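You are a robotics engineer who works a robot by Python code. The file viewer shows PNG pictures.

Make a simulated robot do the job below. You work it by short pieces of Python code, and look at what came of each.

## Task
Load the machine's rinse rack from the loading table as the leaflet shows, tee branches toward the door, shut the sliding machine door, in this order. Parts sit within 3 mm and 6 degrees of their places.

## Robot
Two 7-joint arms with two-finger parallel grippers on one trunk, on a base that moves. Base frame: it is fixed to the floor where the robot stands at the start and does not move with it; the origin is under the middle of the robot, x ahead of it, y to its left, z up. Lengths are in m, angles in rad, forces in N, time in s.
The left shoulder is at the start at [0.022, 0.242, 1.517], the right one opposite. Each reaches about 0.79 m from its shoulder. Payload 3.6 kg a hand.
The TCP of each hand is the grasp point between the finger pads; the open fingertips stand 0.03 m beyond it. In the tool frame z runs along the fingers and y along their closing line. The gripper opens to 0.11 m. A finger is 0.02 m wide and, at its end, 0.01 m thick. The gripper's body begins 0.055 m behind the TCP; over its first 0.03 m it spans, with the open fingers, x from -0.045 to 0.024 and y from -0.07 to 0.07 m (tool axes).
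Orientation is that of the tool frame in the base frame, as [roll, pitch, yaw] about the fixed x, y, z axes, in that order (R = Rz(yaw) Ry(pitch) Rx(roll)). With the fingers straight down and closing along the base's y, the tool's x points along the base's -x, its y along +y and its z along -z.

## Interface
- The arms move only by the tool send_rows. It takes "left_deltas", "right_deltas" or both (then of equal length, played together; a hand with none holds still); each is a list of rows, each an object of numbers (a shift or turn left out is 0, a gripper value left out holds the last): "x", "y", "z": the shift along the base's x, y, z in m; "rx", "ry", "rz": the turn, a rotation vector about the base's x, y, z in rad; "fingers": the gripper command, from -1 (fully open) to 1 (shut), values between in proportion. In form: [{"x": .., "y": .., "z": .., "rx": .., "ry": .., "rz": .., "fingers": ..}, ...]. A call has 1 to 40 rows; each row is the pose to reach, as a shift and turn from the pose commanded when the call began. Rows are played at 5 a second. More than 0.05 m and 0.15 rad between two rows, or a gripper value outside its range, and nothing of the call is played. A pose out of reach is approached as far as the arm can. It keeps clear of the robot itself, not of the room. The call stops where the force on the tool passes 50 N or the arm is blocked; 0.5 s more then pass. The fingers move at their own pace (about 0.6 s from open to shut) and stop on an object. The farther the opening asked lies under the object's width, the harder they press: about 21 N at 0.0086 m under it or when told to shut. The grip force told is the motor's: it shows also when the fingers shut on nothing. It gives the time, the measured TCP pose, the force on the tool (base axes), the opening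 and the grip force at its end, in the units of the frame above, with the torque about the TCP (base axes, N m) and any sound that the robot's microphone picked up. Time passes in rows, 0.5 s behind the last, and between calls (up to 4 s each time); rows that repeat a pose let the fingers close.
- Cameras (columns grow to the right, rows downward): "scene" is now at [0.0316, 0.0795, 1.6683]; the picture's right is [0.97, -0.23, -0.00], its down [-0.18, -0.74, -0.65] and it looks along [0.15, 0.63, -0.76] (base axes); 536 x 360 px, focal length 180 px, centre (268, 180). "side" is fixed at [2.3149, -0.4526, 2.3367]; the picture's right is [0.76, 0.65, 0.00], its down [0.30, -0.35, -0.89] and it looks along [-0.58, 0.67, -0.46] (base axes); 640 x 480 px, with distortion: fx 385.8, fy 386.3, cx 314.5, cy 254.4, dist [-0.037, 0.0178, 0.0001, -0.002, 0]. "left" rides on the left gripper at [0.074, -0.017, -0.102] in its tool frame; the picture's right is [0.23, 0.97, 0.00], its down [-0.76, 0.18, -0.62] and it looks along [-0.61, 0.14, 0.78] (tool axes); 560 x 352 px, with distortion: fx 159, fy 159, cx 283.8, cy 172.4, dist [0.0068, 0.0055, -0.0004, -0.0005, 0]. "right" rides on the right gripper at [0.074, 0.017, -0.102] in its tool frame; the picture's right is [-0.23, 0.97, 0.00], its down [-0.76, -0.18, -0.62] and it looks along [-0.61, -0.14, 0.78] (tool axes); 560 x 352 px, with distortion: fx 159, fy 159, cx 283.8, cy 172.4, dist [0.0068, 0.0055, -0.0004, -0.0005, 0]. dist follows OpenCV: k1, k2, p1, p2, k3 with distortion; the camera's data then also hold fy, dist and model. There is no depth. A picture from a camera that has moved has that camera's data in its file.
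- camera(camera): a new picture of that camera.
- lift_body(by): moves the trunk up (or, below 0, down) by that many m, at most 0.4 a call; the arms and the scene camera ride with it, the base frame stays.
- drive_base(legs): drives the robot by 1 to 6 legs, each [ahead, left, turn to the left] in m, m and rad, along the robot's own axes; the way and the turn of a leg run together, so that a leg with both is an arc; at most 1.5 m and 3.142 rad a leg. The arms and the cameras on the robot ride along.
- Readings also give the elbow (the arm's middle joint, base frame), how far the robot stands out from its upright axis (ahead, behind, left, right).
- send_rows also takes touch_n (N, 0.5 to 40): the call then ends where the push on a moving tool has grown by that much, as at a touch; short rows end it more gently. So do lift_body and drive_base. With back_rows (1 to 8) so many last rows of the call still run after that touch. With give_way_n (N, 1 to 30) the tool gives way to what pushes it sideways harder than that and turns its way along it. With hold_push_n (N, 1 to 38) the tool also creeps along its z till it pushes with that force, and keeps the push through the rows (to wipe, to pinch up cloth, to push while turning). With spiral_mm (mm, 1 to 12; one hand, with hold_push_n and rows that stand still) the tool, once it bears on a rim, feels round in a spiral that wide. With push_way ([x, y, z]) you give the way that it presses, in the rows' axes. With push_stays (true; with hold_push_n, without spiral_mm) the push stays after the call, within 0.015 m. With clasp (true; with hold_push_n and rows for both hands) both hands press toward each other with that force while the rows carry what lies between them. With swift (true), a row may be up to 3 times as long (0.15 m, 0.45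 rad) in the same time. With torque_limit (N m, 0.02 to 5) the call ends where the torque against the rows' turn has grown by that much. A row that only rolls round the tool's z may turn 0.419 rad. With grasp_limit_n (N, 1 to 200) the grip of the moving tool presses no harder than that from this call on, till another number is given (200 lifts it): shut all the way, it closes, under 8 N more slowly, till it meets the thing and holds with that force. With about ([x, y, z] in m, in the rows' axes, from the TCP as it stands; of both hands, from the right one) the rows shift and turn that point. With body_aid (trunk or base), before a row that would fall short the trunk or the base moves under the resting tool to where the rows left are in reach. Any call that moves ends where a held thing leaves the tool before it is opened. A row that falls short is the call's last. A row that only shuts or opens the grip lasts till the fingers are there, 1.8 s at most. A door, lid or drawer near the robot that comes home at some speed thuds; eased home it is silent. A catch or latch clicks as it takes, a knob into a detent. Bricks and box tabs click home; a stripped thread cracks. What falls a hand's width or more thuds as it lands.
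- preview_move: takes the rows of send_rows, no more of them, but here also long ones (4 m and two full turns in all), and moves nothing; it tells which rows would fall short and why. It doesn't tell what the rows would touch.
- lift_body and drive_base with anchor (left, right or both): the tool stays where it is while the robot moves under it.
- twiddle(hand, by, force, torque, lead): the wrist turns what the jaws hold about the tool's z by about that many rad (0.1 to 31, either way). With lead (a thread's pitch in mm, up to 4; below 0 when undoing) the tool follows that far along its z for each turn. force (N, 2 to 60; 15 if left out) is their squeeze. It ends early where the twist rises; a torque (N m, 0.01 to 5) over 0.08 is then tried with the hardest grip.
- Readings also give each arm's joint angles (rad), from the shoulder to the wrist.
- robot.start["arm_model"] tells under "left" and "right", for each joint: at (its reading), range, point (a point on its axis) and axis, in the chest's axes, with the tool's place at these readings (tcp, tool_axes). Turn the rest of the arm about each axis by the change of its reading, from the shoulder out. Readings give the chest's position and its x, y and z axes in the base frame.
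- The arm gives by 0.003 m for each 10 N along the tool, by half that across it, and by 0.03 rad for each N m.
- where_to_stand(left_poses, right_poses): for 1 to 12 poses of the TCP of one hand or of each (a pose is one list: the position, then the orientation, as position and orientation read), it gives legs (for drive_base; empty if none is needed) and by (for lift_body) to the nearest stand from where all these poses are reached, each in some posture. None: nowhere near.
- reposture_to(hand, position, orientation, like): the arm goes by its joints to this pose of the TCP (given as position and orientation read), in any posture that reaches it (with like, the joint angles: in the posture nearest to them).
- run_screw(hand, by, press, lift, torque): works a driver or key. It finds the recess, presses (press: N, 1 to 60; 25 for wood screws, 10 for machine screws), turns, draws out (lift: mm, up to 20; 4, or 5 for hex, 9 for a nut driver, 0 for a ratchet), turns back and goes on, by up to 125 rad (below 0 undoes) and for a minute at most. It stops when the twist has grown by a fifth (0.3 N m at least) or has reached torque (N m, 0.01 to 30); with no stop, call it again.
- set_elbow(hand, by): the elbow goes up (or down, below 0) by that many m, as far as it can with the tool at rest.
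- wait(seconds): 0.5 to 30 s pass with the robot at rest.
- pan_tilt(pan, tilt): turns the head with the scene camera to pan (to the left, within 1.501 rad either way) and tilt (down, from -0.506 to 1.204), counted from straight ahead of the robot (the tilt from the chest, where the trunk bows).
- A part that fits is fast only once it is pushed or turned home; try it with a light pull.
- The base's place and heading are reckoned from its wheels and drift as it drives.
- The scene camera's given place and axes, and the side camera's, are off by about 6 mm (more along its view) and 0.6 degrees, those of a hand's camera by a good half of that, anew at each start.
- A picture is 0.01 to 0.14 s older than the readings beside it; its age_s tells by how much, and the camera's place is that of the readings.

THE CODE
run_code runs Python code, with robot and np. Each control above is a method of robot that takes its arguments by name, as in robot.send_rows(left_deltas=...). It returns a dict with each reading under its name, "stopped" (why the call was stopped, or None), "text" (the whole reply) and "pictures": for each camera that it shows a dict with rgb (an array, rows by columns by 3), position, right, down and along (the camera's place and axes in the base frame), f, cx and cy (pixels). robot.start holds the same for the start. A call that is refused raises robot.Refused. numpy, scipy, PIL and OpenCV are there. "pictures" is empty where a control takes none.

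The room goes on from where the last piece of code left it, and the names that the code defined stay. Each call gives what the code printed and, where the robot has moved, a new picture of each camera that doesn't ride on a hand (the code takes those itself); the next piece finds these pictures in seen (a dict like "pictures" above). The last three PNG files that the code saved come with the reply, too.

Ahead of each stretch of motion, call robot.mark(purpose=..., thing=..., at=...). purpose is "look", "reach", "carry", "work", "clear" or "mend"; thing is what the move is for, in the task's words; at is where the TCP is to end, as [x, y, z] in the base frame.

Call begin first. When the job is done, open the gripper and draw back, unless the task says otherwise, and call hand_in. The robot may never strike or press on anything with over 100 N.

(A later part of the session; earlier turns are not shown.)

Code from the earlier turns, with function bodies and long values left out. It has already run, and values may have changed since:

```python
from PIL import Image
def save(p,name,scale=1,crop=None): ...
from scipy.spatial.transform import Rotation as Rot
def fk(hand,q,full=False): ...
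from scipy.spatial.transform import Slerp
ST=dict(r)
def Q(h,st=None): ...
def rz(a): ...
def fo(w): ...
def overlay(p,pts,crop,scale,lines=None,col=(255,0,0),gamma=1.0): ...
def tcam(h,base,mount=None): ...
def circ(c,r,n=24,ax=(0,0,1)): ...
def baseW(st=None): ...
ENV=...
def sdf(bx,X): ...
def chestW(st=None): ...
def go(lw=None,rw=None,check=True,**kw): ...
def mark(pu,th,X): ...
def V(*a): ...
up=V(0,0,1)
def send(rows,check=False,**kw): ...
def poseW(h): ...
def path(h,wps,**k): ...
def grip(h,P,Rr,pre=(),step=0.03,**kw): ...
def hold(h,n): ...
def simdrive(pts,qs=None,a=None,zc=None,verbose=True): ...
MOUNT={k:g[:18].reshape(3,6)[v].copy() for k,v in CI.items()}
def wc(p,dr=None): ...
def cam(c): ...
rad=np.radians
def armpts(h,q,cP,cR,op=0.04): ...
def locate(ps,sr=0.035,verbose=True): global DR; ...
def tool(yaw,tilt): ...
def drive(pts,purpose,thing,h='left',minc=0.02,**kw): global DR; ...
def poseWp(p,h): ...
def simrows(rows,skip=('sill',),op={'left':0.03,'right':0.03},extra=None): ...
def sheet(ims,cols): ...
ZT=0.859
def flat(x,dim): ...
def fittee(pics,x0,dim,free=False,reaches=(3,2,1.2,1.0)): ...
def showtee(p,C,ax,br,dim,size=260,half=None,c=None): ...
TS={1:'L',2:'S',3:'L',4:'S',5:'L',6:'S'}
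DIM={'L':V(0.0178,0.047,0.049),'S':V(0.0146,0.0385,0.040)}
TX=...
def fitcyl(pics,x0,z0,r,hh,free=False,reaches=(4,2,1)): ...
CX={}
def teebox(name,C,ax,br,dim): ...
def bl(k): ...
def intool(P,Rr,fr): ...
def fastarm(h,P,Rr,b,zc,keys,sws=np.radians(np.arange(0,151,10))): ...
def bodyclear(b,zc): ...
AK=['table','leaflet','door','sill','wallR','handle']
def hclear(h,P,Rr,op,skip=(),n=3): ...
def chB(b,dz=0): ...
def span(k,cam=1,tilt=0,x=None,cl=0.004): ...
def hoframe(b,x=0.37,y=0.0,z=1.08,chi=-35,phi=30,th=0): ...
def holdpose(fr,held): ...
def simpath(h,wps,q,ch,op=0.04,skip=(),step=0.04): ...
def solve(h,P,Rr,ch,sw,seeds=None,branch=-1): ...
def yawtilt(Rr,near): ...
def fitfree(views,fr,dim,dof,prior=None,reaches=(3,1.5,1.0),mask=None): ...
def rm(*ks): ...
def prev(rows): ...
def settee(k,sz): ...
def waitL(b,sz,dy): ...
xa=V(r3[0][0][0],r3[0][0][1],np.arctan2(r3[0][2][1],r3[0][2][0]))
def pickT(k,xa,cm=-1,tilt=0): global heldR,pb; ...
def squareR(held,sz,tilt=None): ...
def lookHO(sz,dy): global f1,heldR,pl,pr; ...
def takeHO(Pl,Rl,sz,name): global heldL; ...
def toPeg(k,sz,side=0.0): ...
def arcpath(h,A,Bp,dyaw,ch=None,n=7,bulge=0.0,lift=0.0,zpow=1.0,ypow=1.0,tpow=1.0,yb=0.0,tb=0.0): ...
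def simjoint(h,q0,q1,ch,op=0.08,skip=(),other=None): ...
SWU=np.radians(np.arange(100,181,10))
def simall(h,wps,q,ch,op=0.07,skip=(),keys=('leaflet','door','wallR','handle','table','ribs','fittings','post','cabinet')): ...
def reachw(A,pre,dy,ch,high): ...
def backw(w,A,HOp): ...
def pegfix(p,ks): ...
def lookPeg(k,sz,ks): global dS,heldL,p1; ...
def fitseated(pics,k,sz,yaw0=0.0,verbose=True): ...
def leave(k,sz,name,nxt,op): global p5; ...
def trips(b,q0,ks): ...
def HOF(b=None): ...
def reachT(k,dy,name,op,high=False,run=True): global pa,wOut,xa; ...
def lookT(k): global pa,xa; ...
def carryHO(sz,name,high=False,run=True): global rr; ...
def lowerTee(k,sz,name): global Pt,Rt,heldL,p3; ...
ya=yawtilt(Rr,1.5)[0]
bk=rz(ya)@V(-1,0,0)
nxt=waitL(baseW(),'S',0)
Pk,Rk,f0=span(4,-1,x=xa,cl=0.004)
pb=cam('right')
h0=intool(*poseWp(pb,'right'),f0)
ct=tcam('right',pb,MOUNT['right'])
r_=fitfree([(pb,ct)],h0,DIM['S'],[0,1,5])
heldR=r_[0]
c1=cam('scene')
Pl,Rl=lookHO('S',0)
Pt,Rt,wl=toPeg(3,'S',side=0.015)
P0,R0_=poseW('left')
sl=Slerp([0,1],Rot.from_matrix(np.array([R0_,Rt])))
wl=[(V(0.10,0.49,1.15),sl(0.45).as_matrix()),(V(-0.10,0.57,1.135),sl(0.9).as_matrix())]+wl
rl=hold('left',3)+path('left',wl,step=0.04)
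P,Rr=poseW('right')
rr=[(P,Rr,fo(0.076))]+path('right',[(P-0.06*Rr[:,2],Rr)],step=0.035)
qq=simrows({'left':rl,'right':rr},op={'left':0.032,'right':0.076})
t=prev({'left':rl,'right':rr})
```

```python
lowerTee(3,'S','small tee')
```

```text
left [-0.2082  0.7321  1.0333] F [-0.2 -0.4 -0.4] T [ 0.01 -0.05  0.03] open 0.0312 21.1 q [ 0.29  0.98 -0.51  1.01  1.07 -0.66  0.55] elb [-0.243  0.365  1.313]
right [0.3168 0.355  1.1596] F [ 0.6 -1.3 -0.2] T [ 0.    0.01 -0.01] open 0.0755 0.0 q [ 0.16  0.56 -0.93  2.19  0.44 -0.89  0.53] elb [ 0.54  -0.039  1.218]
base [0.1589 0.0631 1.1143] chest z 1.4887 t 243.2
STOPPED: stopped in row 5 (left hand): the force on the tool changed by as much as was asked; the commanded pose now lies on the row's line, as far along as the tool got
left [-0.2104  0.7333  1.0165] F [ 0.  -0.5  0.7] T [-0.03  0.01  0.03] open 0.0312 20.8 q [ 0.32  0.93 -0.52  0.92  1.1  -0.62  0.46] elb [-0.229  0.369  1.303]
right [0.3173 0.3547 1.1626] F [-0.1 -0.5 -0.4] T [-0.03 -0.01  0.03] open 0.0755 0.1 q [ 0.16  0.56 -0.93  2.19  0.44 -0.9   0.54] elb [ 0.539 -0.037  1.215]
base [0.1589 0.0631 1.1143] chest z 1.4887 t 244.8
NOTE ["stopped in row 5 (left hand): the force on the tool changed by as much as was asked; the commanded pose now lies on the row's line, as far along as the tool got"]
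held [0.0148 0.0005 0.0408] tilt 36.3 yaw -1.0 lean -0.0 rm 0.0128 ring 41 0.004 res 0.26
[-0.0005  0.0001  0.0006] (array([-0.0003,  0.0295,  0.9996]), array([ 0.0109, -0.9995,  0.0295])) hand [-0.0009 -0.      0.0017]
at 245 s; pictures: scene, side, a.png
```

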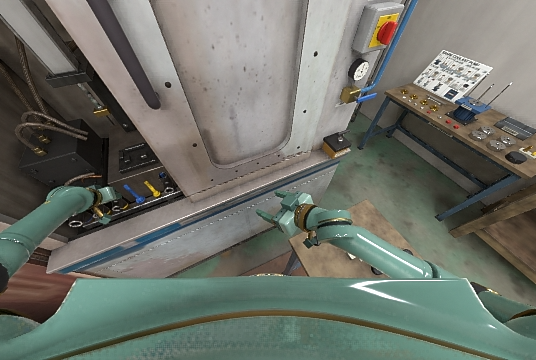

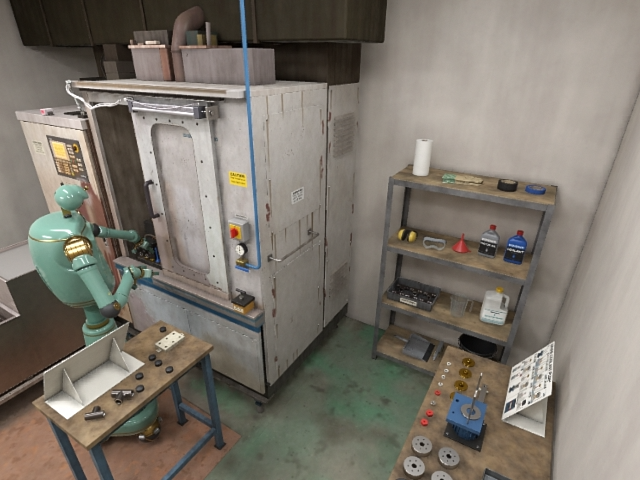

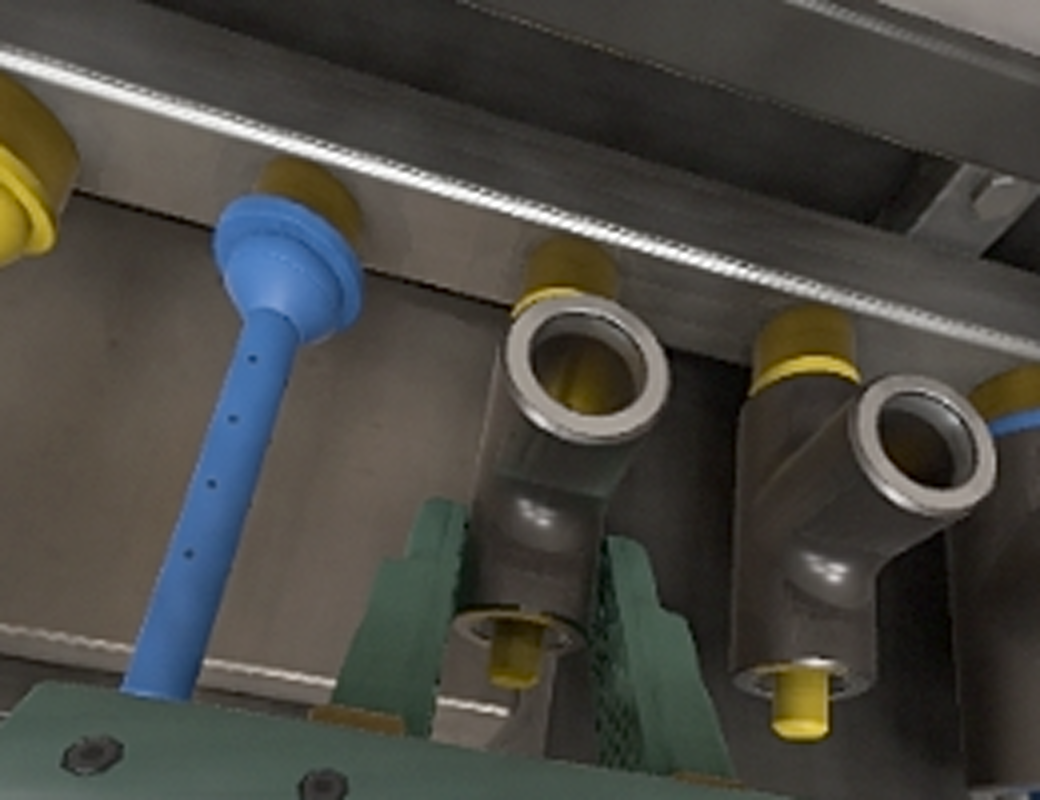

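```python
def overw(A_,pre,dy,zt=1.21):
    """path over the leaflet's top edge and down behind it"""
    y0,t0=yawtilt(A_[1],0);y1,t1=yawtilt(pre[1],y0+rad(dy));E=pre[0]+V(0.02,0,0)
    m=V(0.62,(A_[0][1]+E[1])/2+0.03,zt);Ps=[(A_[0]+m)/2+V(0.02,0.01,0.0),m,V(E[0]-0.02,E[1]+0.02,zt-0.04),V(E[0],E[1],1.06),pre[0]];Ps[0][2]=max(Ps[0][2],zt-0.01)
    L=np.cumsum([np.linalg.norm(a-b) for a,b in zip([A_[0]]+Ps[:-1],Ps)]);s=np.minimum(L/L[-2],1);st=np.minimum(L/L[2],1)
    return [(P,tool(y0+(y1-y0)*a,t0+(t1-t0)*c)) for P,a,c in zip(Ps,s,st)]
print(np.round(Q('right'),2))
for b in [(0.19,-0.10,55),(0.19,-0.16,45),(0.2,-0.12,35),(0.19,-0.16,60)]:
    b=V(b[0],b[1],rad(b[2]));ch=chB(b);print(np.round(b,2),round(bodyclear(b,1.49),3),[fastarm('right',*span(k)[:2],b,1.49,AK,SWU) for k in (5,6)])
    fr=hoframe(b,0.385,0.03,1.2,-40,30)
    for k,dys in ((5,(-147,213)),(6,(51,))):
        Pk,Rk,fk_=span(k,-1);HOp=holdpose(fr,intool(Pk,Rk,fk_));qs=solve('right',*HOp,ch,rad(60))
        q0=qs[0];A_=(HOp[0]-0.055*HOp[1][:,2],HOp[1])
        for ya in dys:
            w=overw(A_,(Pk+0.065*up,Rk),ya-np.degrees(b[2])-50);q,t=simall('right',[A_]+w+[(Pk,Rk)],q0,ch);q2,t2=simall('right',[w[-1]]+backw(w,A_,HOp),q,ch);print('   T',k,ya,t,'|',t2)
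```

```text
[ 0.16  0.56 -0.93  2.19  0.44 -0.9   0.54]
[ 0.19 -0.1   0.96] 0.076 [(0.061, 110, 39, np.float64(0.52)), (0.061, 150, 18, np.float64(0.521))]
   T 5 -147 n39 e0.000 mg0.02 J6 dq0.18 (-0.034, 'leaflet', 'fore') sw-19 J5-7 [ 0.2 -1.6  2.9] | n38 e0.000 mg0.02 J6 dq0.17 (-0.024, 'leaflet', 'fore') sw53 J5-7 [ 0.5 -1.1  1. ]
   T 5 213 n23 e0.000 mg0.13 J4 dq0.46 (0.049, 'leaflet', 'hand') sw151 J5-7 [ 1.6 -0.4 -2.3] | n22 e0.000 mg0.27 J4 dq0.44 (0.048, 'leaflet', 'hand') sw66 J5-7 [ 0.4 -1.   1.2]
   T 6 51 n25 e0.014 mg0.02 J4 dq0.17 (0.025, 'leaflet', 'hand') sw160 J5-7 [ 1.7 -0.2  0.1] | n24 e0.019 mg0.02 J4 dq0.17 (0.027, 'leaflet', 'hand') sw60 J5-7 [ 0.4 -1.   1.1]
[ 0.19 -0.16  0.79] 0.062 [(0.063, 110, 39, np.float64(0.546)), (0.061, 140, 24, np.float64(0.523))]
   T 5 -147 n38 e0.000 mg0.02 J6 dq0.20 (-0.023, 'leaflet', 'fore') sw-37 J5-7 [-0.  -1.4  3. ] | n37 e0.004 mg0.02 J2 dq0.18 (-0.013, 'leaflet', 'fore') sw45 J5-7 [ 0.5 -1.1  0.8]
   T 5 213 n24 e0.000 mg0.14 J4 dq0.40 (0.047, 'leaflet', 'hand') sw119 J5-7 [ 1.6 -0.7 -2.4] | n23 e0.000 mg0.32 J4 dq0.43 (0.047, 'leaflet', 'hand') sw64 J5-7 [ 0.4 -1.   1.2]
   T 6 51 n22 e0.000 mg0.08 J4 dq0.17 (0.025, 'leaflet', 'hand') sw128 J5-7 [ 1.5 -0.6  0.3] | n22 e0.000 mg0.11 J4 dq0.16 (0.026, 'leaflet', 'hand') sw61 J5-7 [ 0.4 -1.   1.1]
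[ 0.2  -0.12  0.61] 0.066 [(0.062, 120, 36, np.float64(0.556)), (0.06, 150, 20, np.float64(0.535))]
   T 5 -147 n37 e0.000 mg0.02 J6 dq0.20 (-0.02, 'leaflet', 'fore') sw-34 J5-7 [-0.  -1.4  3. ] | n36 e0.004 mg0.02 J2 dq0.19 (-0.012, 'leaflet', 'fore') sw46 J5-7 [ 0.5 -1.1  0.8]
   T 5 213 n25 e0.000 mg0.14 J4 dq0.38 (0.044, 'leaflet', 'hand') sw111 J5-7 [ 1.6 -0.8 -2.5] | n24 e0.000 mg0.33 J4 dq0.41 (0.045, 'leaflet', 'hand') sw64 J5-7 [ 0.4 -1.   1.2]
   T 6 51 n21 e0.000 mg0.09 J4 dq0.18 (0.025, 'leaflet', 'hand') sw117 J5-7 [ 1.5 -0.8  0.2] | n21 e0.000 mg0.13 J4 dq0.17 (0.026, 'leaflet', 'hand') sw61 J5-7 [ 0.4 -1.   1.1]
[ 0.19 -0.16  1.05] 0.076 [(0.069, 110, 39, np.float64(0.517)), (0.062, 140, 23, np.float64(0.509))]
   T 5 -147 n40 e0.000 mg0.02 J6 dq0.18 (-0.033, 'leaflet', 'fore') sw-25 J5-7 [ 0.2 -1.5  3. ] | n39 e0.000 mg0.02 J7 dq0.17 (-0.023, 'leaflet', 'fore') sw51 J5-7 [ 0.5 -1.1  0.9]
   T 5 213 n23 e0.000 mg0.13 J4 dq0.44 (0.05, 'leaflet', 'hand') sw148 J5-7 [ 1.6 -0.4 -2.1] | n22 e0.000 mg0.27 J4 dq0.42 (0.049, 'leaflet', 'hand') sw65 J5-7 [ 0.4 -1.   1.2]
   T 6 51 n24 e0.014 mg0.02 J4 dq0.17 (0.026, 'leaflet', 'hand') sw161 J5-7 [ 1.3 -0.2  0.6] | n24 e0.019 mg0.02 J4 dq0.16 (0.026, 'leaflet', 'hand') sw59 J5-7 [ 0.4 -1.   1.1]
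at 245 s; pictures: none, as the robot has not moved
```

```python
def overw(A_,pre,dy,zt=1.215,out=0.035):
    y0,t0=yawtilt(A_[1],0);y1,t1=yawtilt(pre[1],y0+rad(dy));E=pre[0]+V(out,0,0)
    m=V(0.63,(A_[0][1]+E[1])/2+0.03,zt);Ps=[(A_[0]+m)/2+V(0.02,0.02,0.0),m,V(E[0]-0.01,E[1]+0.025,zt-0.04),V(E[0],E[1],1.06),pre[0]];Ps[0][2]=max(Ps[0][2],zt-0.01)
    L=np.cumsum([np.linalg.norm(a-b) for a,b in zip([A_[0]]+Ps[:-1],Ps)]);s=np.minimum(L/L[-2],1);st=np.minimum(L/L[2],1)
    return [(P,tool(y0+(y1-y0)*a,t0+(t1-t0)*c)) for P,a,c in zip(Ps,s,st)]
nxt=waitL(baseW(),'L',0);qL=simall('left',[(V(-0.1,0.56,1.14),poseW('left')[1]),nxt],Q('left'),chestW())[0]
for b in [(0.195,-0.13,42),(0.195,-0.13,50),(0.195,-0.11,46)]:
    b=V(b[0],b[1],rad(b[2]));ch=chB(b);print(np.round(b,2),round(bodyclear(b,1.49),3),simdrive([b],{'left':qL,'right':Q('right')},verbose=False)[:3])
    fr=hoframe(b,0.385,0.03,1.19,-40,30);q=Q('right')
    for k,ya in ((5,213),(6,51)):
        Pk,Rk,fk_=span(k,-1);HOp=holdpose(fr,intool(Pk,Rk,fk_));a=fk('right',q);A_=(ch[0]+ch[1]@a[0],ch[1]@a[1])
        w=overw(A_,(Pk+0.065*up,Rk),ya-np.degrees(b[2])-50);q,t=simall('right',w+[(Pk,Rk)],q,ch);q,t2=simall('right',[w[-1]]+backw(w,A_,HOp),q,ch);print('   T',k,ya,t,'|',t2)
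        q=simall('right',[(HOp[0]-0.055*HOp[1][:,2],HOp[1])],q,ch)[0]
```

```text
[ 0.2  -0.13  0.73] 0.071 [(0.04, 'leaflet', 'right', 'upper', (0.17, 0.03, 1.05)), (0.048, 'handle', 'left', 'wrist', (0.16, 0.06, 1.11)), (0.071, 'table', 'body', 'column', (0.19, -0.11, 0.78))]
   T 5 213 n23 e0.000 mg0.32 J4 dq0.31 (0.047, 'leaflet', 'fore') sw95 J5-7 [ 1.4 -1.  -2.4] | n23 e0.000 mg0.36 J4 dq0.31 (0.051, 'leaflet', 'upper') sw43 J5-7 [ 0.5 -1.1  0.8]
   T 6 51 n21 e0.000 mg0.14 J4 dq0.17 (0.029, 'leaflet', 'hand') sw112 J5-7 [ 1.4 -0.8  0.2] | n22 e0.000 mg0.13 J4 dq0.17 (0.03, 'leaflet', 'hand') sw43 J5-7 [ 0.5 -1.1  0.8]
[ 0.2  -0.13  0.87] 0.071 [(0.038, 'leaflet', 'right', 'upper', (0.18, -0.0, 1.03)), (0.048, 'handle', 'left', 'wrist', (0.16, 0.06, 1.11)), (0.071, 'table', 'body', 'column', (0.2, -0.13, 0.87))]
   T 5 213 n22 e0.000 mg0.31 J4 dq0.32 (0.051, 'leaflet', 'hand') sw112 J5-7 [ 1.4 -0.8 -2.3] | n22 e0.000 mg0.35 J4 dq0.32 (0.047, 'leaflet', 'upper') sw44 J5-7 [ 0.5 -1.1  0.8]
   T 6 51 n23 e0.000 mg0.08 J4 dq0.16 (0.028, 'leaflet', 'hand') sw132 J5-7 [ 1.4 -0.6  0.3] | n23 e0.000 mg0.07 J4 dq0.16 (0.031, 'leaflet', 'hand') sw41 J5-7 [ 0.5 -1.1  0.7]
[ 0.2  -0.11  0.8 ] 0.071 [(0.039, 'leaflet', 'right', 'upper', (0.18, 0.01, 1.01)), (0.048, 'handle', 'left', 'wrist', (0.16, 0.06, 1.11)), (0.071, 'table', 'body', 'column', (0.19, -0.1, 0.82))]
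   T 5 213 n22 e0.000 mg0.31 J4 dq0.33 (0.049, 'leaflet', 'hand') sw107 J5-7 [ 1.4 -0.9 -2.4] | n23 e0.000 mg0.35 J4 dq0.31 (0.048, 'leaflet', 'upper') sw44 J5-7 [ 0.5 -1.1  0.8]
   T 6 51 n22 e0.000 mg0.09 J4 dq0.17 (0.029, 'leaflet', 'hand') sw126 J5-7 [ 1.5 -0.6  0.2] | n23 e0.000 mg0.09 J4 dq0.16 (0.03, 'leaflet', 'hand') sw42 J5-7 [ 0.5 -1.1  0.7]
at 245 s; pictures: none, as the robot has not moved
```

```python
def leaveTo(k,sz,name,nxt,op):
    settee(k,sz);P,Rr=poseW('left');ya=yawtilt(Rr,1.5)[0];bk=rz(ya)@V(-1,0,0);sl=Slerp([0,1],Rot.from_matrix(np.array([Rr,nxt[1]])));a=P+0.10*bk+V(0.01,0,0.085)
    rl=[(P,Rr,fo(2*DIM[sz][0]+0.016))]+path('left',[(P-0.045*Rr[:,2],Rr),(a,Rr),(V(0.5*a[0]+0.5*nxt[0][0]-0.03,0.52,1.15),sl(0.45).as_matrix(),fo(op)),nxt+(fo(op),)],step=0.04)
    simrows({'left':rl},op={'left':0.05,'right':0.08},skip=('table','R%d'%k,'R%db'%k,'peg%d'%k));mark('clear',name,nxt[0]);send({'left':rl},check=True)
leaveTo(3,'S','small tee',waitL(baseW(),'L',0),0.056)
S3=V(0.195,-0.125,rad(46))
drive([S3],'reach','large tee',h='right',minc=0.03)
ps=[cam('left'),cam('right'),cam('scene')]
locate(ps)
L_=sum([bl(k) for k in ('leaflet','plate','table')],[])
Image.fromarray(overlay(wc(ps[2]),None,(0,0,536,360),2,lines=L_+[circ(V(*CX[k][:2],ZT+0.015),0.018) for k in CX])).save('a.png')
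Image.fromarray(sheet([overlay(wc(p),None,(0,0,560,352),2,lines=[circ(V(*CX[k][:2],ZT+0.015),0.018) for k in CX] if p['name']=='left' else None) for p in ps[:2]],1)).save('b.png')
```

```text
ik left 13 0.0061
ik left 14 0.016
ik left 15 0.0294
ik left 16 0.049
ik left 17 0.0611
pair 0.096 [(0.013, 'R2', 'left', 'hand', 0), (0.017, 'block', 'left', 'hand', 0), (0.019, 'R2b', 'left', 'hand', 0), (0.022, 'peg4', 'left', 'hand', 0), (0.023, 'peg2', 'left', 'hand', 0)]
left [0.2442 0.4502 1.2024] F [-0.1  0.3  0.8] T [-0.   -0.02 -0.01] open 0.0563 0.2 q [ 0.48  0.7  -0.73  2.04  1.57 -1.33  0.71] elb [-0.161  0.39   1.273]
right [0.3176 0.3545 1.1626] F [-0.6  0.4  0. ] T [-0.02 -0.02  0.  ] open 0.0755 0.1 q [ 0.16  0.56 -0.93  2.19  0.44 -0.9   0.54] elb [ 0.539 -0.037  1.215]
base [0.1589 0.0631 1.1143] chest z 1.4892 t 250.2
   (0.04, 'leaflet', 'right', 'upper', (0.17, 0.02, 1.05)) (0.05, 'handle', 'left', 'wrist', (0.16, 0.06, 1.11))
left [0.3981 0.2179 1.2012] F [ 0.1 -0.5  0.1] T [ 0.01 -0.01 -0.06] open 0.0563 0.0 q [ 0.49  0.7  -0.73  2.04  1.57 -1.33  0.71] elb [-0.001  0.284  1.272]
right [0.4391 0.1053 1.1611] F [-0.5  0.9 -0.5] T [ 0.01  0.01 -0.02] open 0.0755 0.2 q [ 0.16  0.56 -0.93  2.19  0.44 -0.9   0.54] elb [ 0.532 -0.336  1.214]
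base [ 0.1955 -0.1256  0.8049] chest z 1.4897 t 252.8
fix: base [ 0.1973 -0.1235  0.8164] shift [0.0017 0.0021 0.0115] inl 66 / 83 med 0.4 {'ltable': 44, 'ldoor': 3, 'rdoor': 7, 'sleaf': 2, 'sdoor': 5, 'sfloor': 3, 'stable': 2}
at 253 s; pictures: scene, side, a.png, b.png
```

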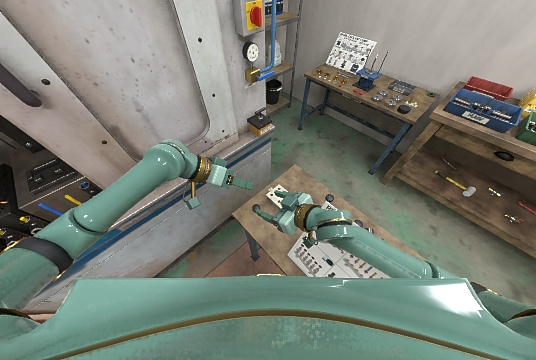

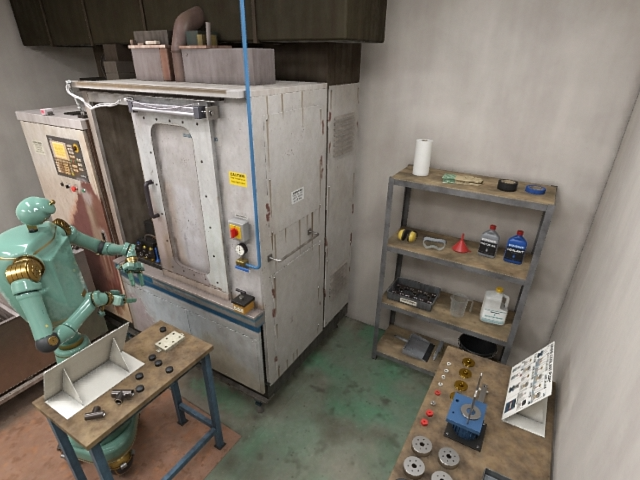

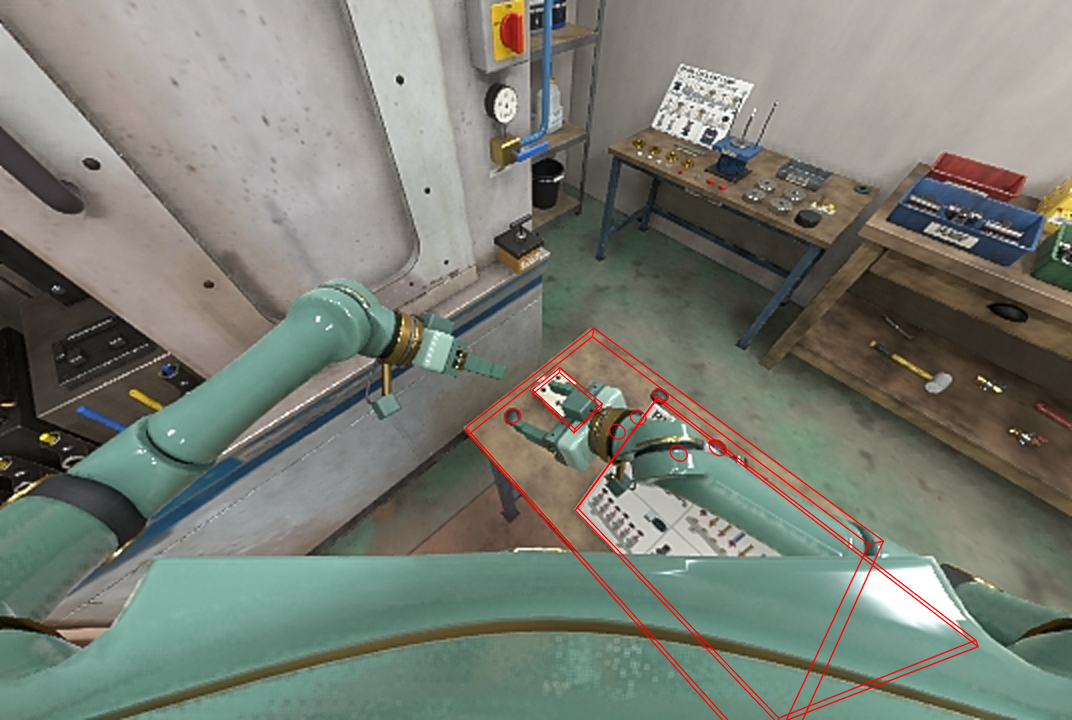

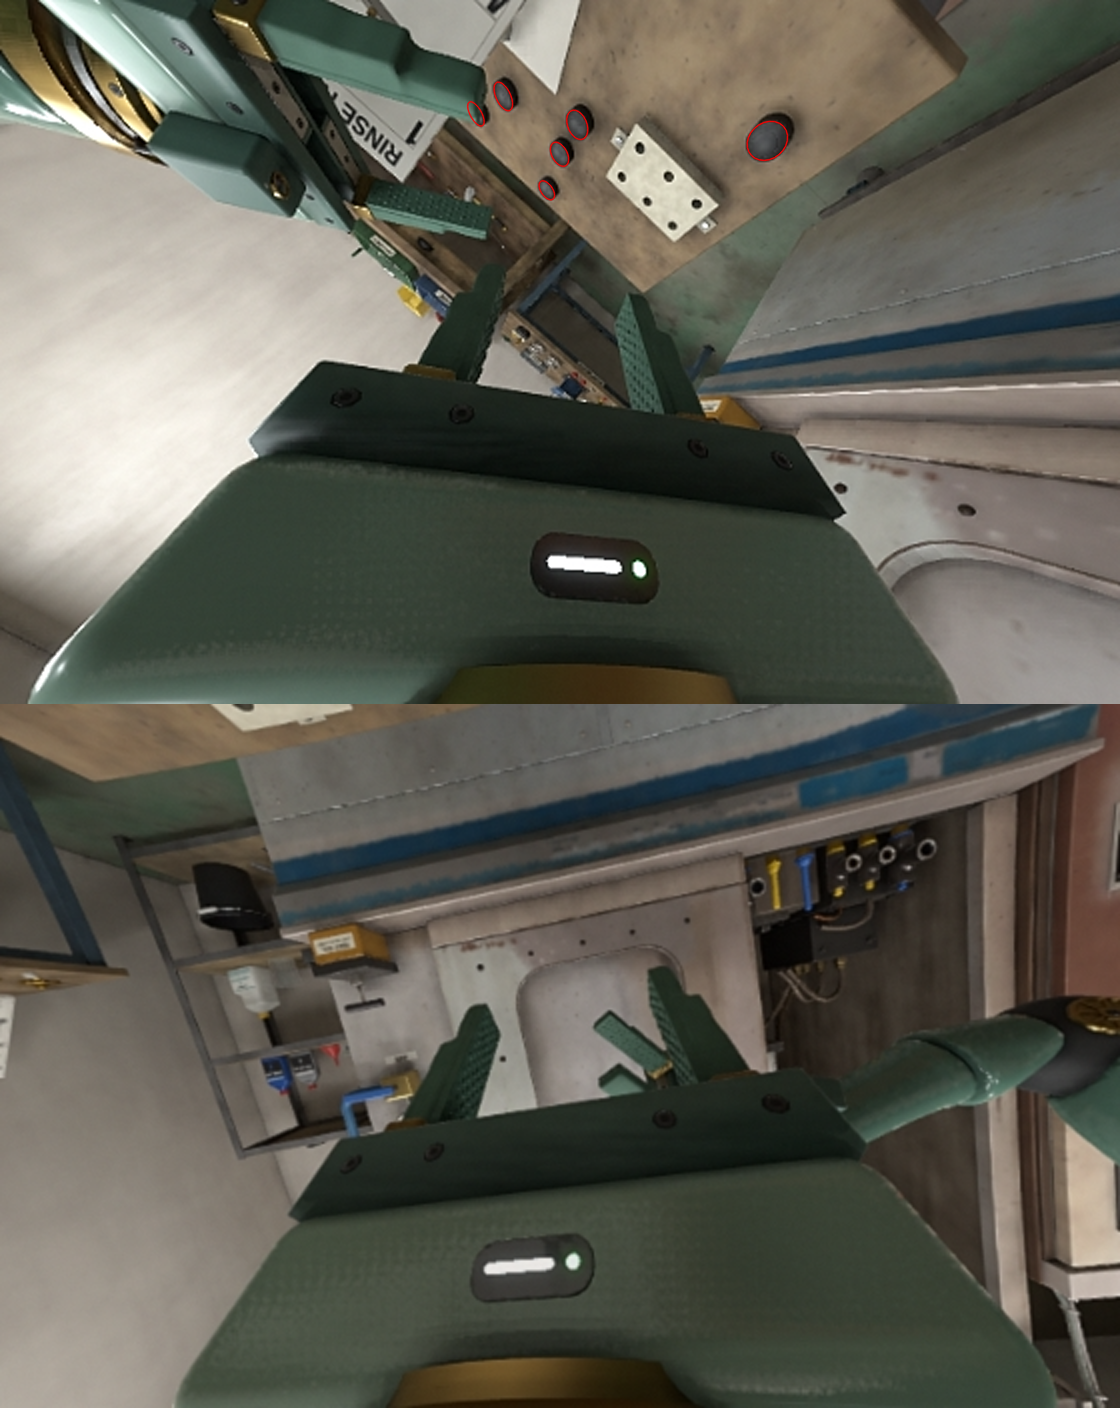

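```python
def HOF(b=None): return hoframe(baseW() if b is None else b,0.385,0.03,1.19,-40,30)
def leafclear(h='right'):
    X,r_,nm=armpts(h,Q(h),*chestW(),ST[h+'_opening']);d=sdf(ENV['leaflet'],X)-r_
    return {n:round(float(min(x for x,m in zip(d,nm) if m==n)),3) for n in ('upper','fore','wrist','hand')}
Pk,Rk,fk_=span(5,-1);A5=poseW('right');w5=overw(A5,(Pk+0.065*up,Rk),213-96)
for n in (3,4,5): print(simall('right',w5[:n],Q('right'),chestW(),0.088)[1])
print(simall('right',w5+[(Pk,Rk)],Q('right'),chestW(),0.088)[1],hclear('right',Pk,Rk,0.088,skip=('table',)))
rr=path('right',[x+(fo(0.088),) for x in w5[:4]],astep=0.14);qq=simrows({'right':rr},op={'left':0.056,'right':0.088},skip=());t=prev({'right':rr});print(t,np.round(qq['right'],2))
if t.startswith('every'):
    mark('reach','large tee',Pk);send({'right':rr});print(leafclear())
    print(simall('right',w5[4:]+[(Pk,Rk)],Q('right'),chestW(),0.088)[1])
    lookT(5)
```

```text
n15 e0.000 mg0.32 J4 dq0.31 (0.048, 'leaflet', 'hand') sw95 J5-7 [ 1.8 -1.6 -1.5]
n18 e0.000 mg0.32 J4 dq0.32 (0.048, 'leaflet', 'hand') sw103 J5-7 [ 1.6 -1.2 -2.2]
n21 e0.000 mg0.32 J4 dq0.31 (0.048, 'leaflet', 'hand') sw107 J5-7 [ 1.4 -1.  -2.2]
n22 e0.000 mg0.32 J4 dq0.32 (0.048, 'leaflet', 'hand') sw106 J5-7 [ 1.4 -0.9 -2.4] [(0.01, 'T5', 'f2'), (0.011, 'T5b', 'f1'), (0.033, 'C6', 'f2')]
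pair 0.055 [(0.048, 'leaflet', 'right', 'hand', 2), (0.135, 'T5', 'right', 'hand', 17), (0.136, 'T5b', 'right', 'hand', 17), (0.149, 'ribs', 'right', 'hand', 17), (0.156, 'C6', 'right', 'hand', 17)]
every row is in reach [ 0.67  1.28 -1.24  1.63  1.61 -1.23 -2.16]
left [0.3969 0.2219 1.2018] F [-0.8 -0.6  0.2] T [ 0.03 -0.01 -0.02] open 0.0563 0.0 q [ 0.49  0.7  -0.73  2.04  1.57 -1.34  0.71] elb [-0.007  0.284  1.275]
right [ 0.7676 -0.1941  1.0606] F [ 0.5 -0.3 -0.4] T [ 0.02 -0.01 -0.01] open 0.0874 0.0 q [ 0.61  1.26 -1.16  1.63  1.6  -1.26 -2.16] elb [ 0.652 -0.417  1.396]
base [ 0.1973 -0.1235  0.8164] chest z 1.4907 t 257.6
{'upper': 0.217, 'fore': 0.171, 'wrist': 0.137, 'hand': 0.11}
n6 e0.000 mg0.64 J7 dq0.15 (0.057, 'leaflet', 'fore') sw103 J5-7 [ 1.4 -0.9 -2.4]
(array([ 0.7256, -0.1802, -0.9987,  0.0183,  0.047 ,  0.0497]), 0.22, 108) [ 0.7252 -0.1807 -1.0021]
at 258 s; pictures: scene, side, a.png
```

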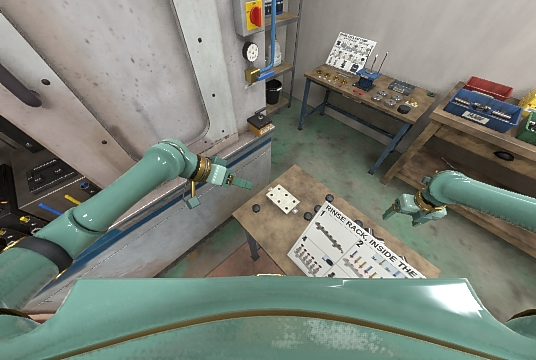

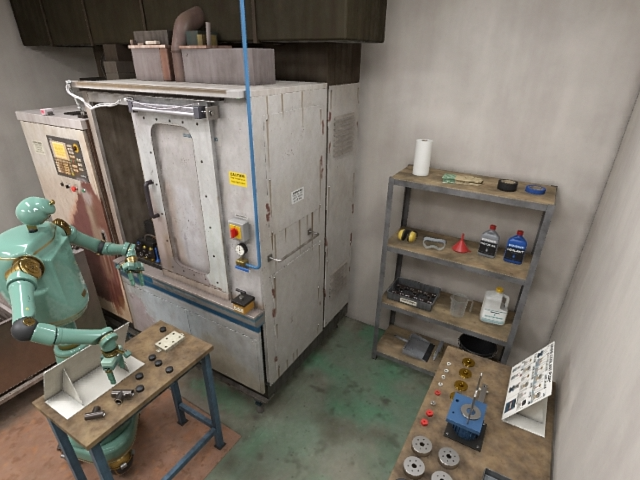

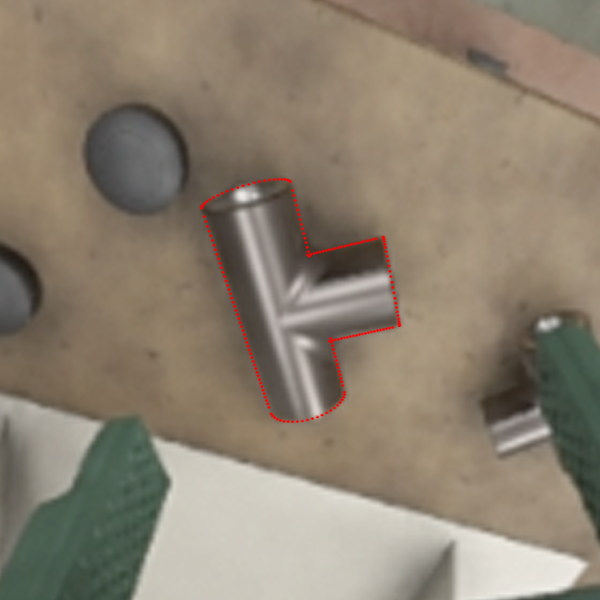

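```python
def pickT(k,xa,cm=-1):
    global pb,heldR
    P,Rr,f0=span(k,cm,x=xa,cl=0.004)
    grip('right',P,Rr,pre=[(P+0.075*up,Rr),(P+0.035*up,Rr)],step=0.028)
    pb=cam('right');h0=intool(*poseWp(pb,'right'),f0);ct=tcam('right',pb,MOUNT['right'])
    r_=fitfree([(pb,ct)],h0,DIM[TS[k]],[0,1,5]);heldR=r_[0];print(h0,r_[2:]);rm('T%d'%k,'T%db'%k)
    Image.fromarray(showtee(pb,*heldR,DIM[TS[k]],size=500,half=90,c=ct)).save('a.png');print(leafclear())
pickT(5,xa)
def backOver(sz,ya,dy,opL):
    P,Rr=poseW('right');Ph,Rh=holdpose(HOF(),squareR(heldR,sz));A_=(Ph-0.03*Rh[:,2],Rh)
    w=overw(A_,(P+0.06*up,Rr),ya-np.degrees(baseW()[2])-50,zt=1.235);w=[w[-1]]+backw(w,A_,(Ph,Rh))
    print(simall('right',w,Q('right'),chestW(),0.07)[1]);rr=path('right',w,astep=0.14);rows={'right':rr}
    if opL: rl=path('left',[waitL(baseW(),sz,dy)+(fo(opL),)],step=0.03);rows['left']=hold('left',max(0,len(rr)-len(rl)-8))+rl
    simrows(rows,op={'left':0.056,'right':0.07},skip=('table',));print(prev(rows))
    hR=squareR(heldR,sz);r,a,b=DIM[sz];X=np.array([hR[0]+s*a*hR[1] for s in (-1,0,1)]+[hR[0]+b*hR[2]]);print('tee-leaflet',round(min((sdf(ENV['leaflet'],P_+X@R_.T)-r).min() for P_,R_,f in rr),3))
    return rows
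rows=backOver('L',213,0,0.056)
```

```text
left [0.397  0.2218 1.2018] F [ 0.3  0.2 -1.1] T [0.01 0.03 0.  ] open 0.0563 0.1 q [ 0.49  0.7  -0.73  2.04  1.57 -1.34  0.71] elb [-0.007  0.284  1.275]
right [ 0.7349 -0.1928  0.895 ] F [ 0.7 -0.1  0.2] T [ 0.09 -0.13  0.03] open 0.0684 20.7 q [ 0.44  0.89 -1.22  1.13  1.38 -0.92 -2.36] elb [ 0.622 -0.354  1.296]
base [ 0.1973 -0.1235  0.8164] chest z 1.4906 t 260.7
(array([-0.001 , -0.0157,  0.0176]), array([-1.    ,  0.0037,  0.001 ]), array([0.0037, 1.    , 0.0046])) (array([ 0.0002, -0.0004,  0.    ,  0.    ,  0.    ,  0.0032,  0.    ,  0.    ,  0.    ]), 0.25, 126)
{'upper': 0.112, 'fore': 0.057, 'wrist': 0.087, 'hand': 0.132}
n23 e0.000 mg0.35 J4 dq0.31 (0.043, 'leaflet', 'upper') sw41 J5-7 [ 0.5 -1.1  0.7]
pair 0.04 [(0.035, 'C6', 'right', 'hand', 0), (0.043, 'leaflet', 'right', 'upper', 22), (0.057, 'T6', 'right', 'hand', 0), (0.074, 'T6b', 'right', 'hand', 0), (0.075, 'ribs', 'right', 'hand', 0)]
every row is in reach
tee-leaflet 0.051
at 261 s; pictures: scene, side, a.png
```

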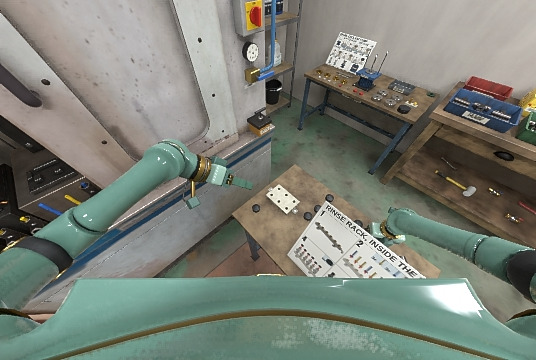

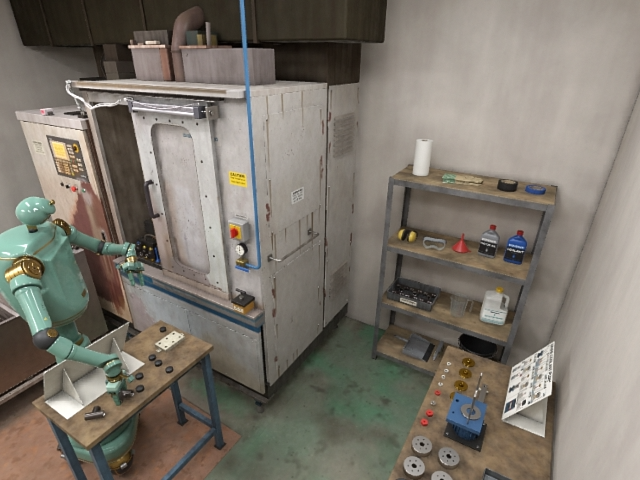

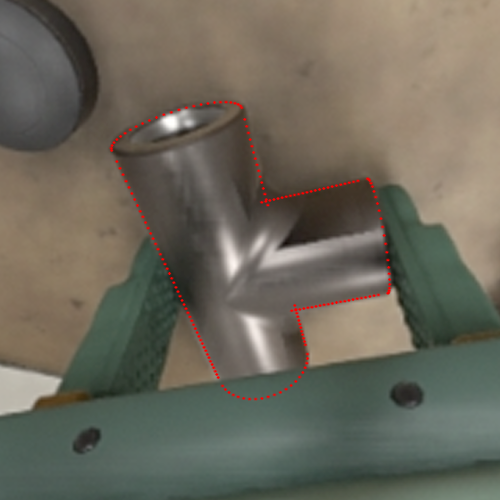

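```python
mark('carry','large tee',rows['right'][-1][0]);send(rows);print(leafclear())
Pl,Rl=lookHO('L',0)
```

```text
STOPPED: stopped in row 7 (right hand): the held thing left the tool; the commanded pose is now the measured one
left [0.3995 0.2228 1.2047] F [-0.1 -0.7 -0.4] T [-0.01 -0.03 -0.01] open 0.0563 0.1 q [ 0.5   0.7  -0.73  2.04  1.57 -1.34  0.72] elb [-0.004  0.284  1.274]
right [ 0.7682 -0.191   1.0888] F [-0.3 -0.7  0.2] T [ 0.03 -0.02  0.01] open 0.0 15.6 q [ 0.61  1.31 -1.11  1.7   1.64 -1.32 -2.04] elb [ 0.651 -0.425  1.408]
base [ 0.1973 -0.1235  0.8164] chest z 1.4889 t 262.5
NOTE ['stopped in row 7 (right hand): the held thing left the tool; the commanded pose is now the measured one']
{'upper': 0.227, 'fore': 0.187, 'wrist': 0.147, 'hand': 0.111}
in right (array([-0.0003,  0.    , -0.0004,  0.    ,  0.0891,  0.    ,  0.    ,  0.    ,  0.    ]), 0.24, 38)
left sees (array([ 0.0055, -0.0236,  0.006 ,  0.    ,  0.    ,  0.    ,  0.    ,  0.    ,  0.    ]), 0.37, 62)
[ 0.7143 -0.197   1.0712] [(0.019, 'f2', 'g2')] [(0.017, 'leaflet', 'neck'), (0.06, 'ribs', 'neck'), (0.119, 'T6b', 'body')]
at 263 s; pictures: scene, side, a.png
```

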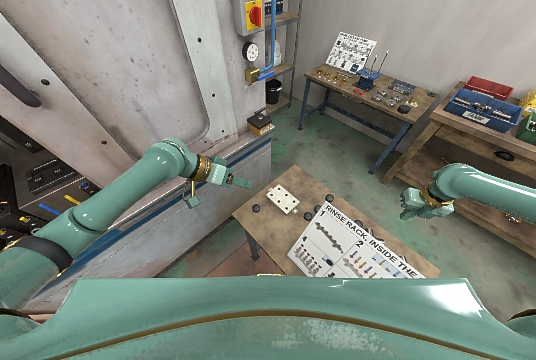

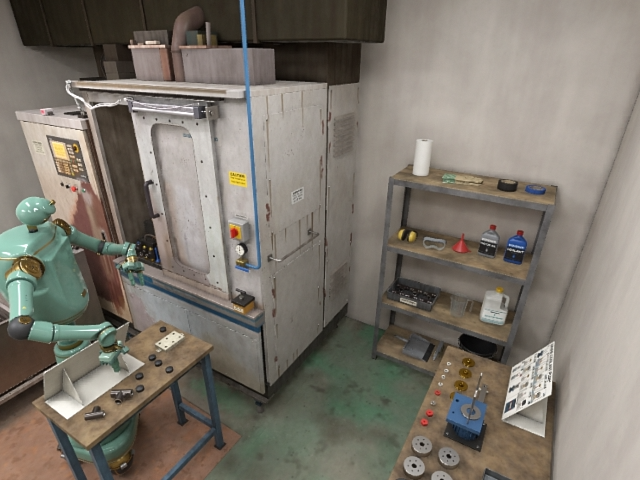

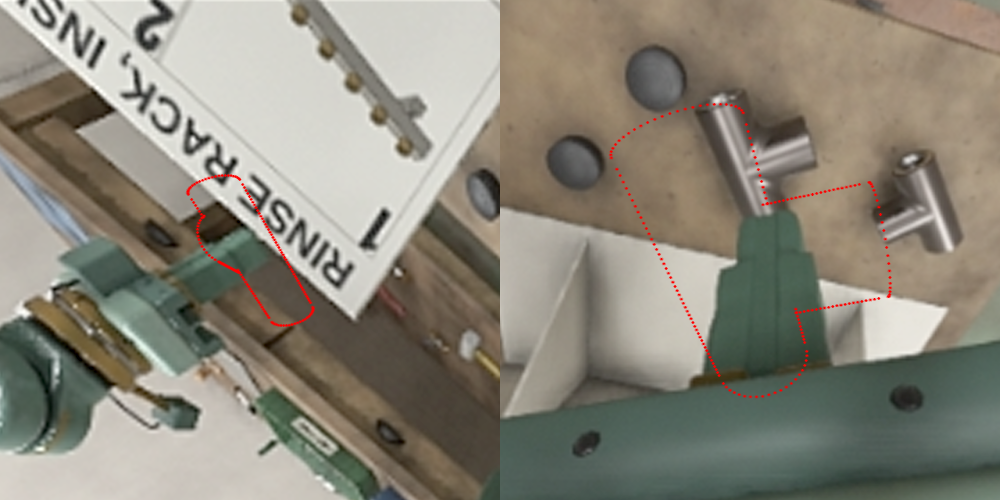

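```python
pa=cam('right');c=wc(pa)
best=[]
for du in (-0.012,0,0.012):
    for dw in (-0.012,0,0.012):
        for da in (-0.15,0,0.15):
            r_=fittee([pa],TX[5]+V(du,dw,da),DIM['L'],reaches=(4,2,1));best.append((r_[1],-r_[2],r_[0][:3]))
best.sort(key=lambda x:(x[0]*100+x[1]*0.3));print(best[:4]);TX[5]=best[0][2];teebox('T5',*flat(TX[5],DIM['L']),DIM['L'])
r_=fittee([pa],TX[6],DIM['S'],reaches=(3,2,1));print(r_,TX[6]);TX[6]=r_[0][:3]
for k in (5,6): print(k,fitcyl([pa],CX[k][:2],ZT,0.0182,0.0155),CX[k])
Image.fromarray(sheet([showtee(pa,*flat(TX[5],DIM['L']),DIM['L'],size=600,half=60),showtee(pa,*flat(TX[6],DIM['S']),DIM['S'],size=600,half=60)],2)).save('a.png')
```

```text
[(0.04, -57, array([ 0.7285, -0.1902, -0.9684])), (0.05, -60, array([ 0.738 , -0.1704, -0.9669])), (0.05, -56, array([ 0.7286, -0.1902, -0.9702])), (0.03, -41, array([ 0.7331, -0.1873, -0.971 ]))]
(array([ 0.7282, -0.3262,  2.3555,  0.0153,  0.038 ,  0.0413]), 0.03, 95) [ 0.7269 -0.3316  2.4575]
5 (array([ 0.6857, -0.059 ,  0.0182,  0.0155]), 0.16, 65) [ 0.6861 -0.0595  0.0181  0.0154]
6 (array([ 0.7581, -0.1101,  0.0182,  0.0155]), 0.31, 66) [ 0.7602 -0.1116  0.018   0.0158]
at 263 s; pictures: a.png
```

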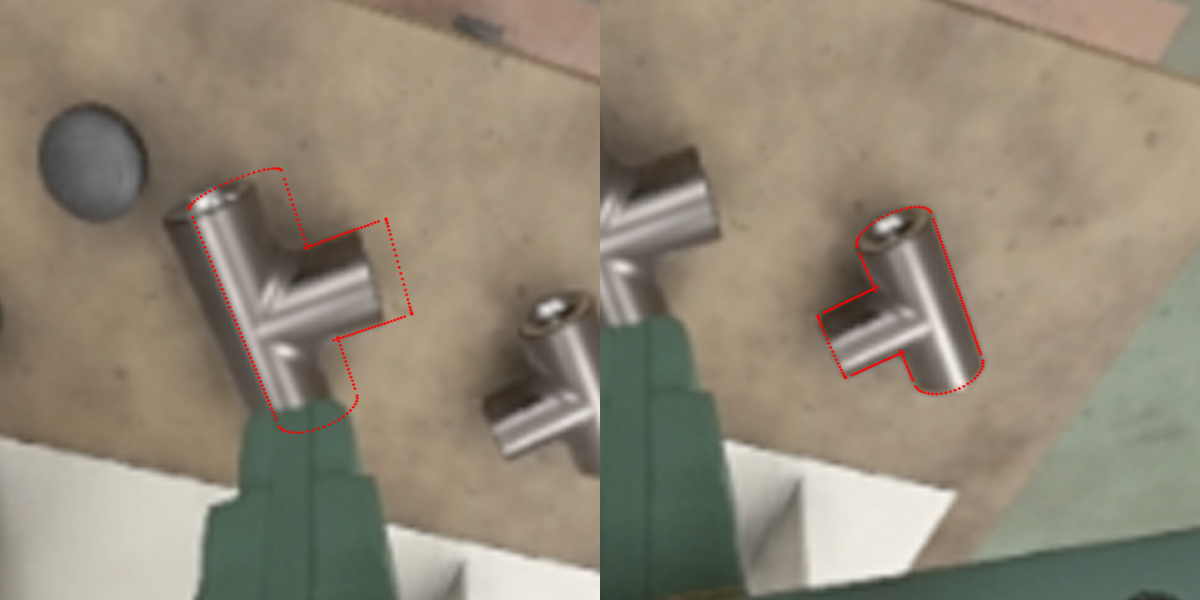

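```python
r_=fittee([pa],V(0.722,-0.180,-0.965),DIM['L'],reaches=(2,1.2,1));print(r_);TX[5]=r_[0][:3];teebox('T5',*flat(TX[5],DIM['L']),DIM['L'])
def span(k,cam=1,tilt=0,x=None,cl=0.0025,off=None):
    dim=DIM[TS[k]];r,a,b=dim;C,_,br=flat(TX[k] if x is None else x,dim);ax=np.cross(br,up)
    off=(0.005 if TS[k]=='L' else 0.003) if off is None else off
    zt=-up;xt=cam*ax;A=C+(b-r)/2*br-off*ax
    return A+(r-cl-0.03)*zt,np.array([xt,np.cross(zt,xt),zt]).T,(C,ax,br)
Pk,Rk,fk_=span(5,-1);w=[(Pk+V(0.012,0,0.12),Rk,fo(0.086)),(Pk+0.05*up,Rk,fo(0.086))]
print(simall('right',w+[(Pk,Rk)],Q('right'),chestW(),0.088)[1])
mark('mend','large tee',Pk);go(rw=w,step=0.03);lookT(5);print(Pk+0.05*up,poseW('right')[0])
r3=fitfree([(pa,wc(pa))],flat(xa,DIM['L']),DIM['L'],[0,1,2,5]);print(r3)
```

```text
(array([ 0.722 , -0.1814, -0.9596,  0.0183,  0.047 ,  0.0497]), 0.22, 94)
n6 e0.000 mg0.60 J7 dq0.17 (0.055, 'leaflet', 'fore') sw101 J5-7 [ 1.4 -0.9 -2.4]
left [0.3957 0.2225 1.2053] F [ 0.4 -0.2  0.5] T [ 0.01  0.01 -0.02] open 0.0563 0.1 q [ 0.5   0.7  -0.73  2.04  1.57 -1.34  0.72] elb [-0.004  0.284  1.274]
right [ 0.7324 -0.1912  0.942 ] F [-0.6 -1.3 -0.4] T [0. 0. 0.] open 0.086 0.0 q [ 0.44  1.02 -1.18  1.36  1.37 -1.02 -2.27] elb [ 0.634 -0.38   1.323]
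base [ 0.1973 -0.1235  0.8164] chest z 1.4902 t 264.3
(array([ 0.7217, -0.1815, -0.9574,  0.0183,  0.047 ,  0.0497]), 0.24, 102) [ 0.722  -0.1814 -0.9596]
[ 0.7351 -0.1914  0.9415] [ 0.733  -0.1918  0.9415]
((array([ 0.722 , -0.1814,  0.878 ]), array([0.8184, 0.5746, 0.    ]), array([ 0.5746, -0.8184,  0.    ])), array([0.0183, 0.047 , 0.0497]), array([ 0.0003,  0.0001, -0.0007,  0.    ,  0.    ,  0.0013,  0.    ,  0.    ,  0.    ]), 0.23, 171)
at 264 s; pictures: scene, side, a.png
```

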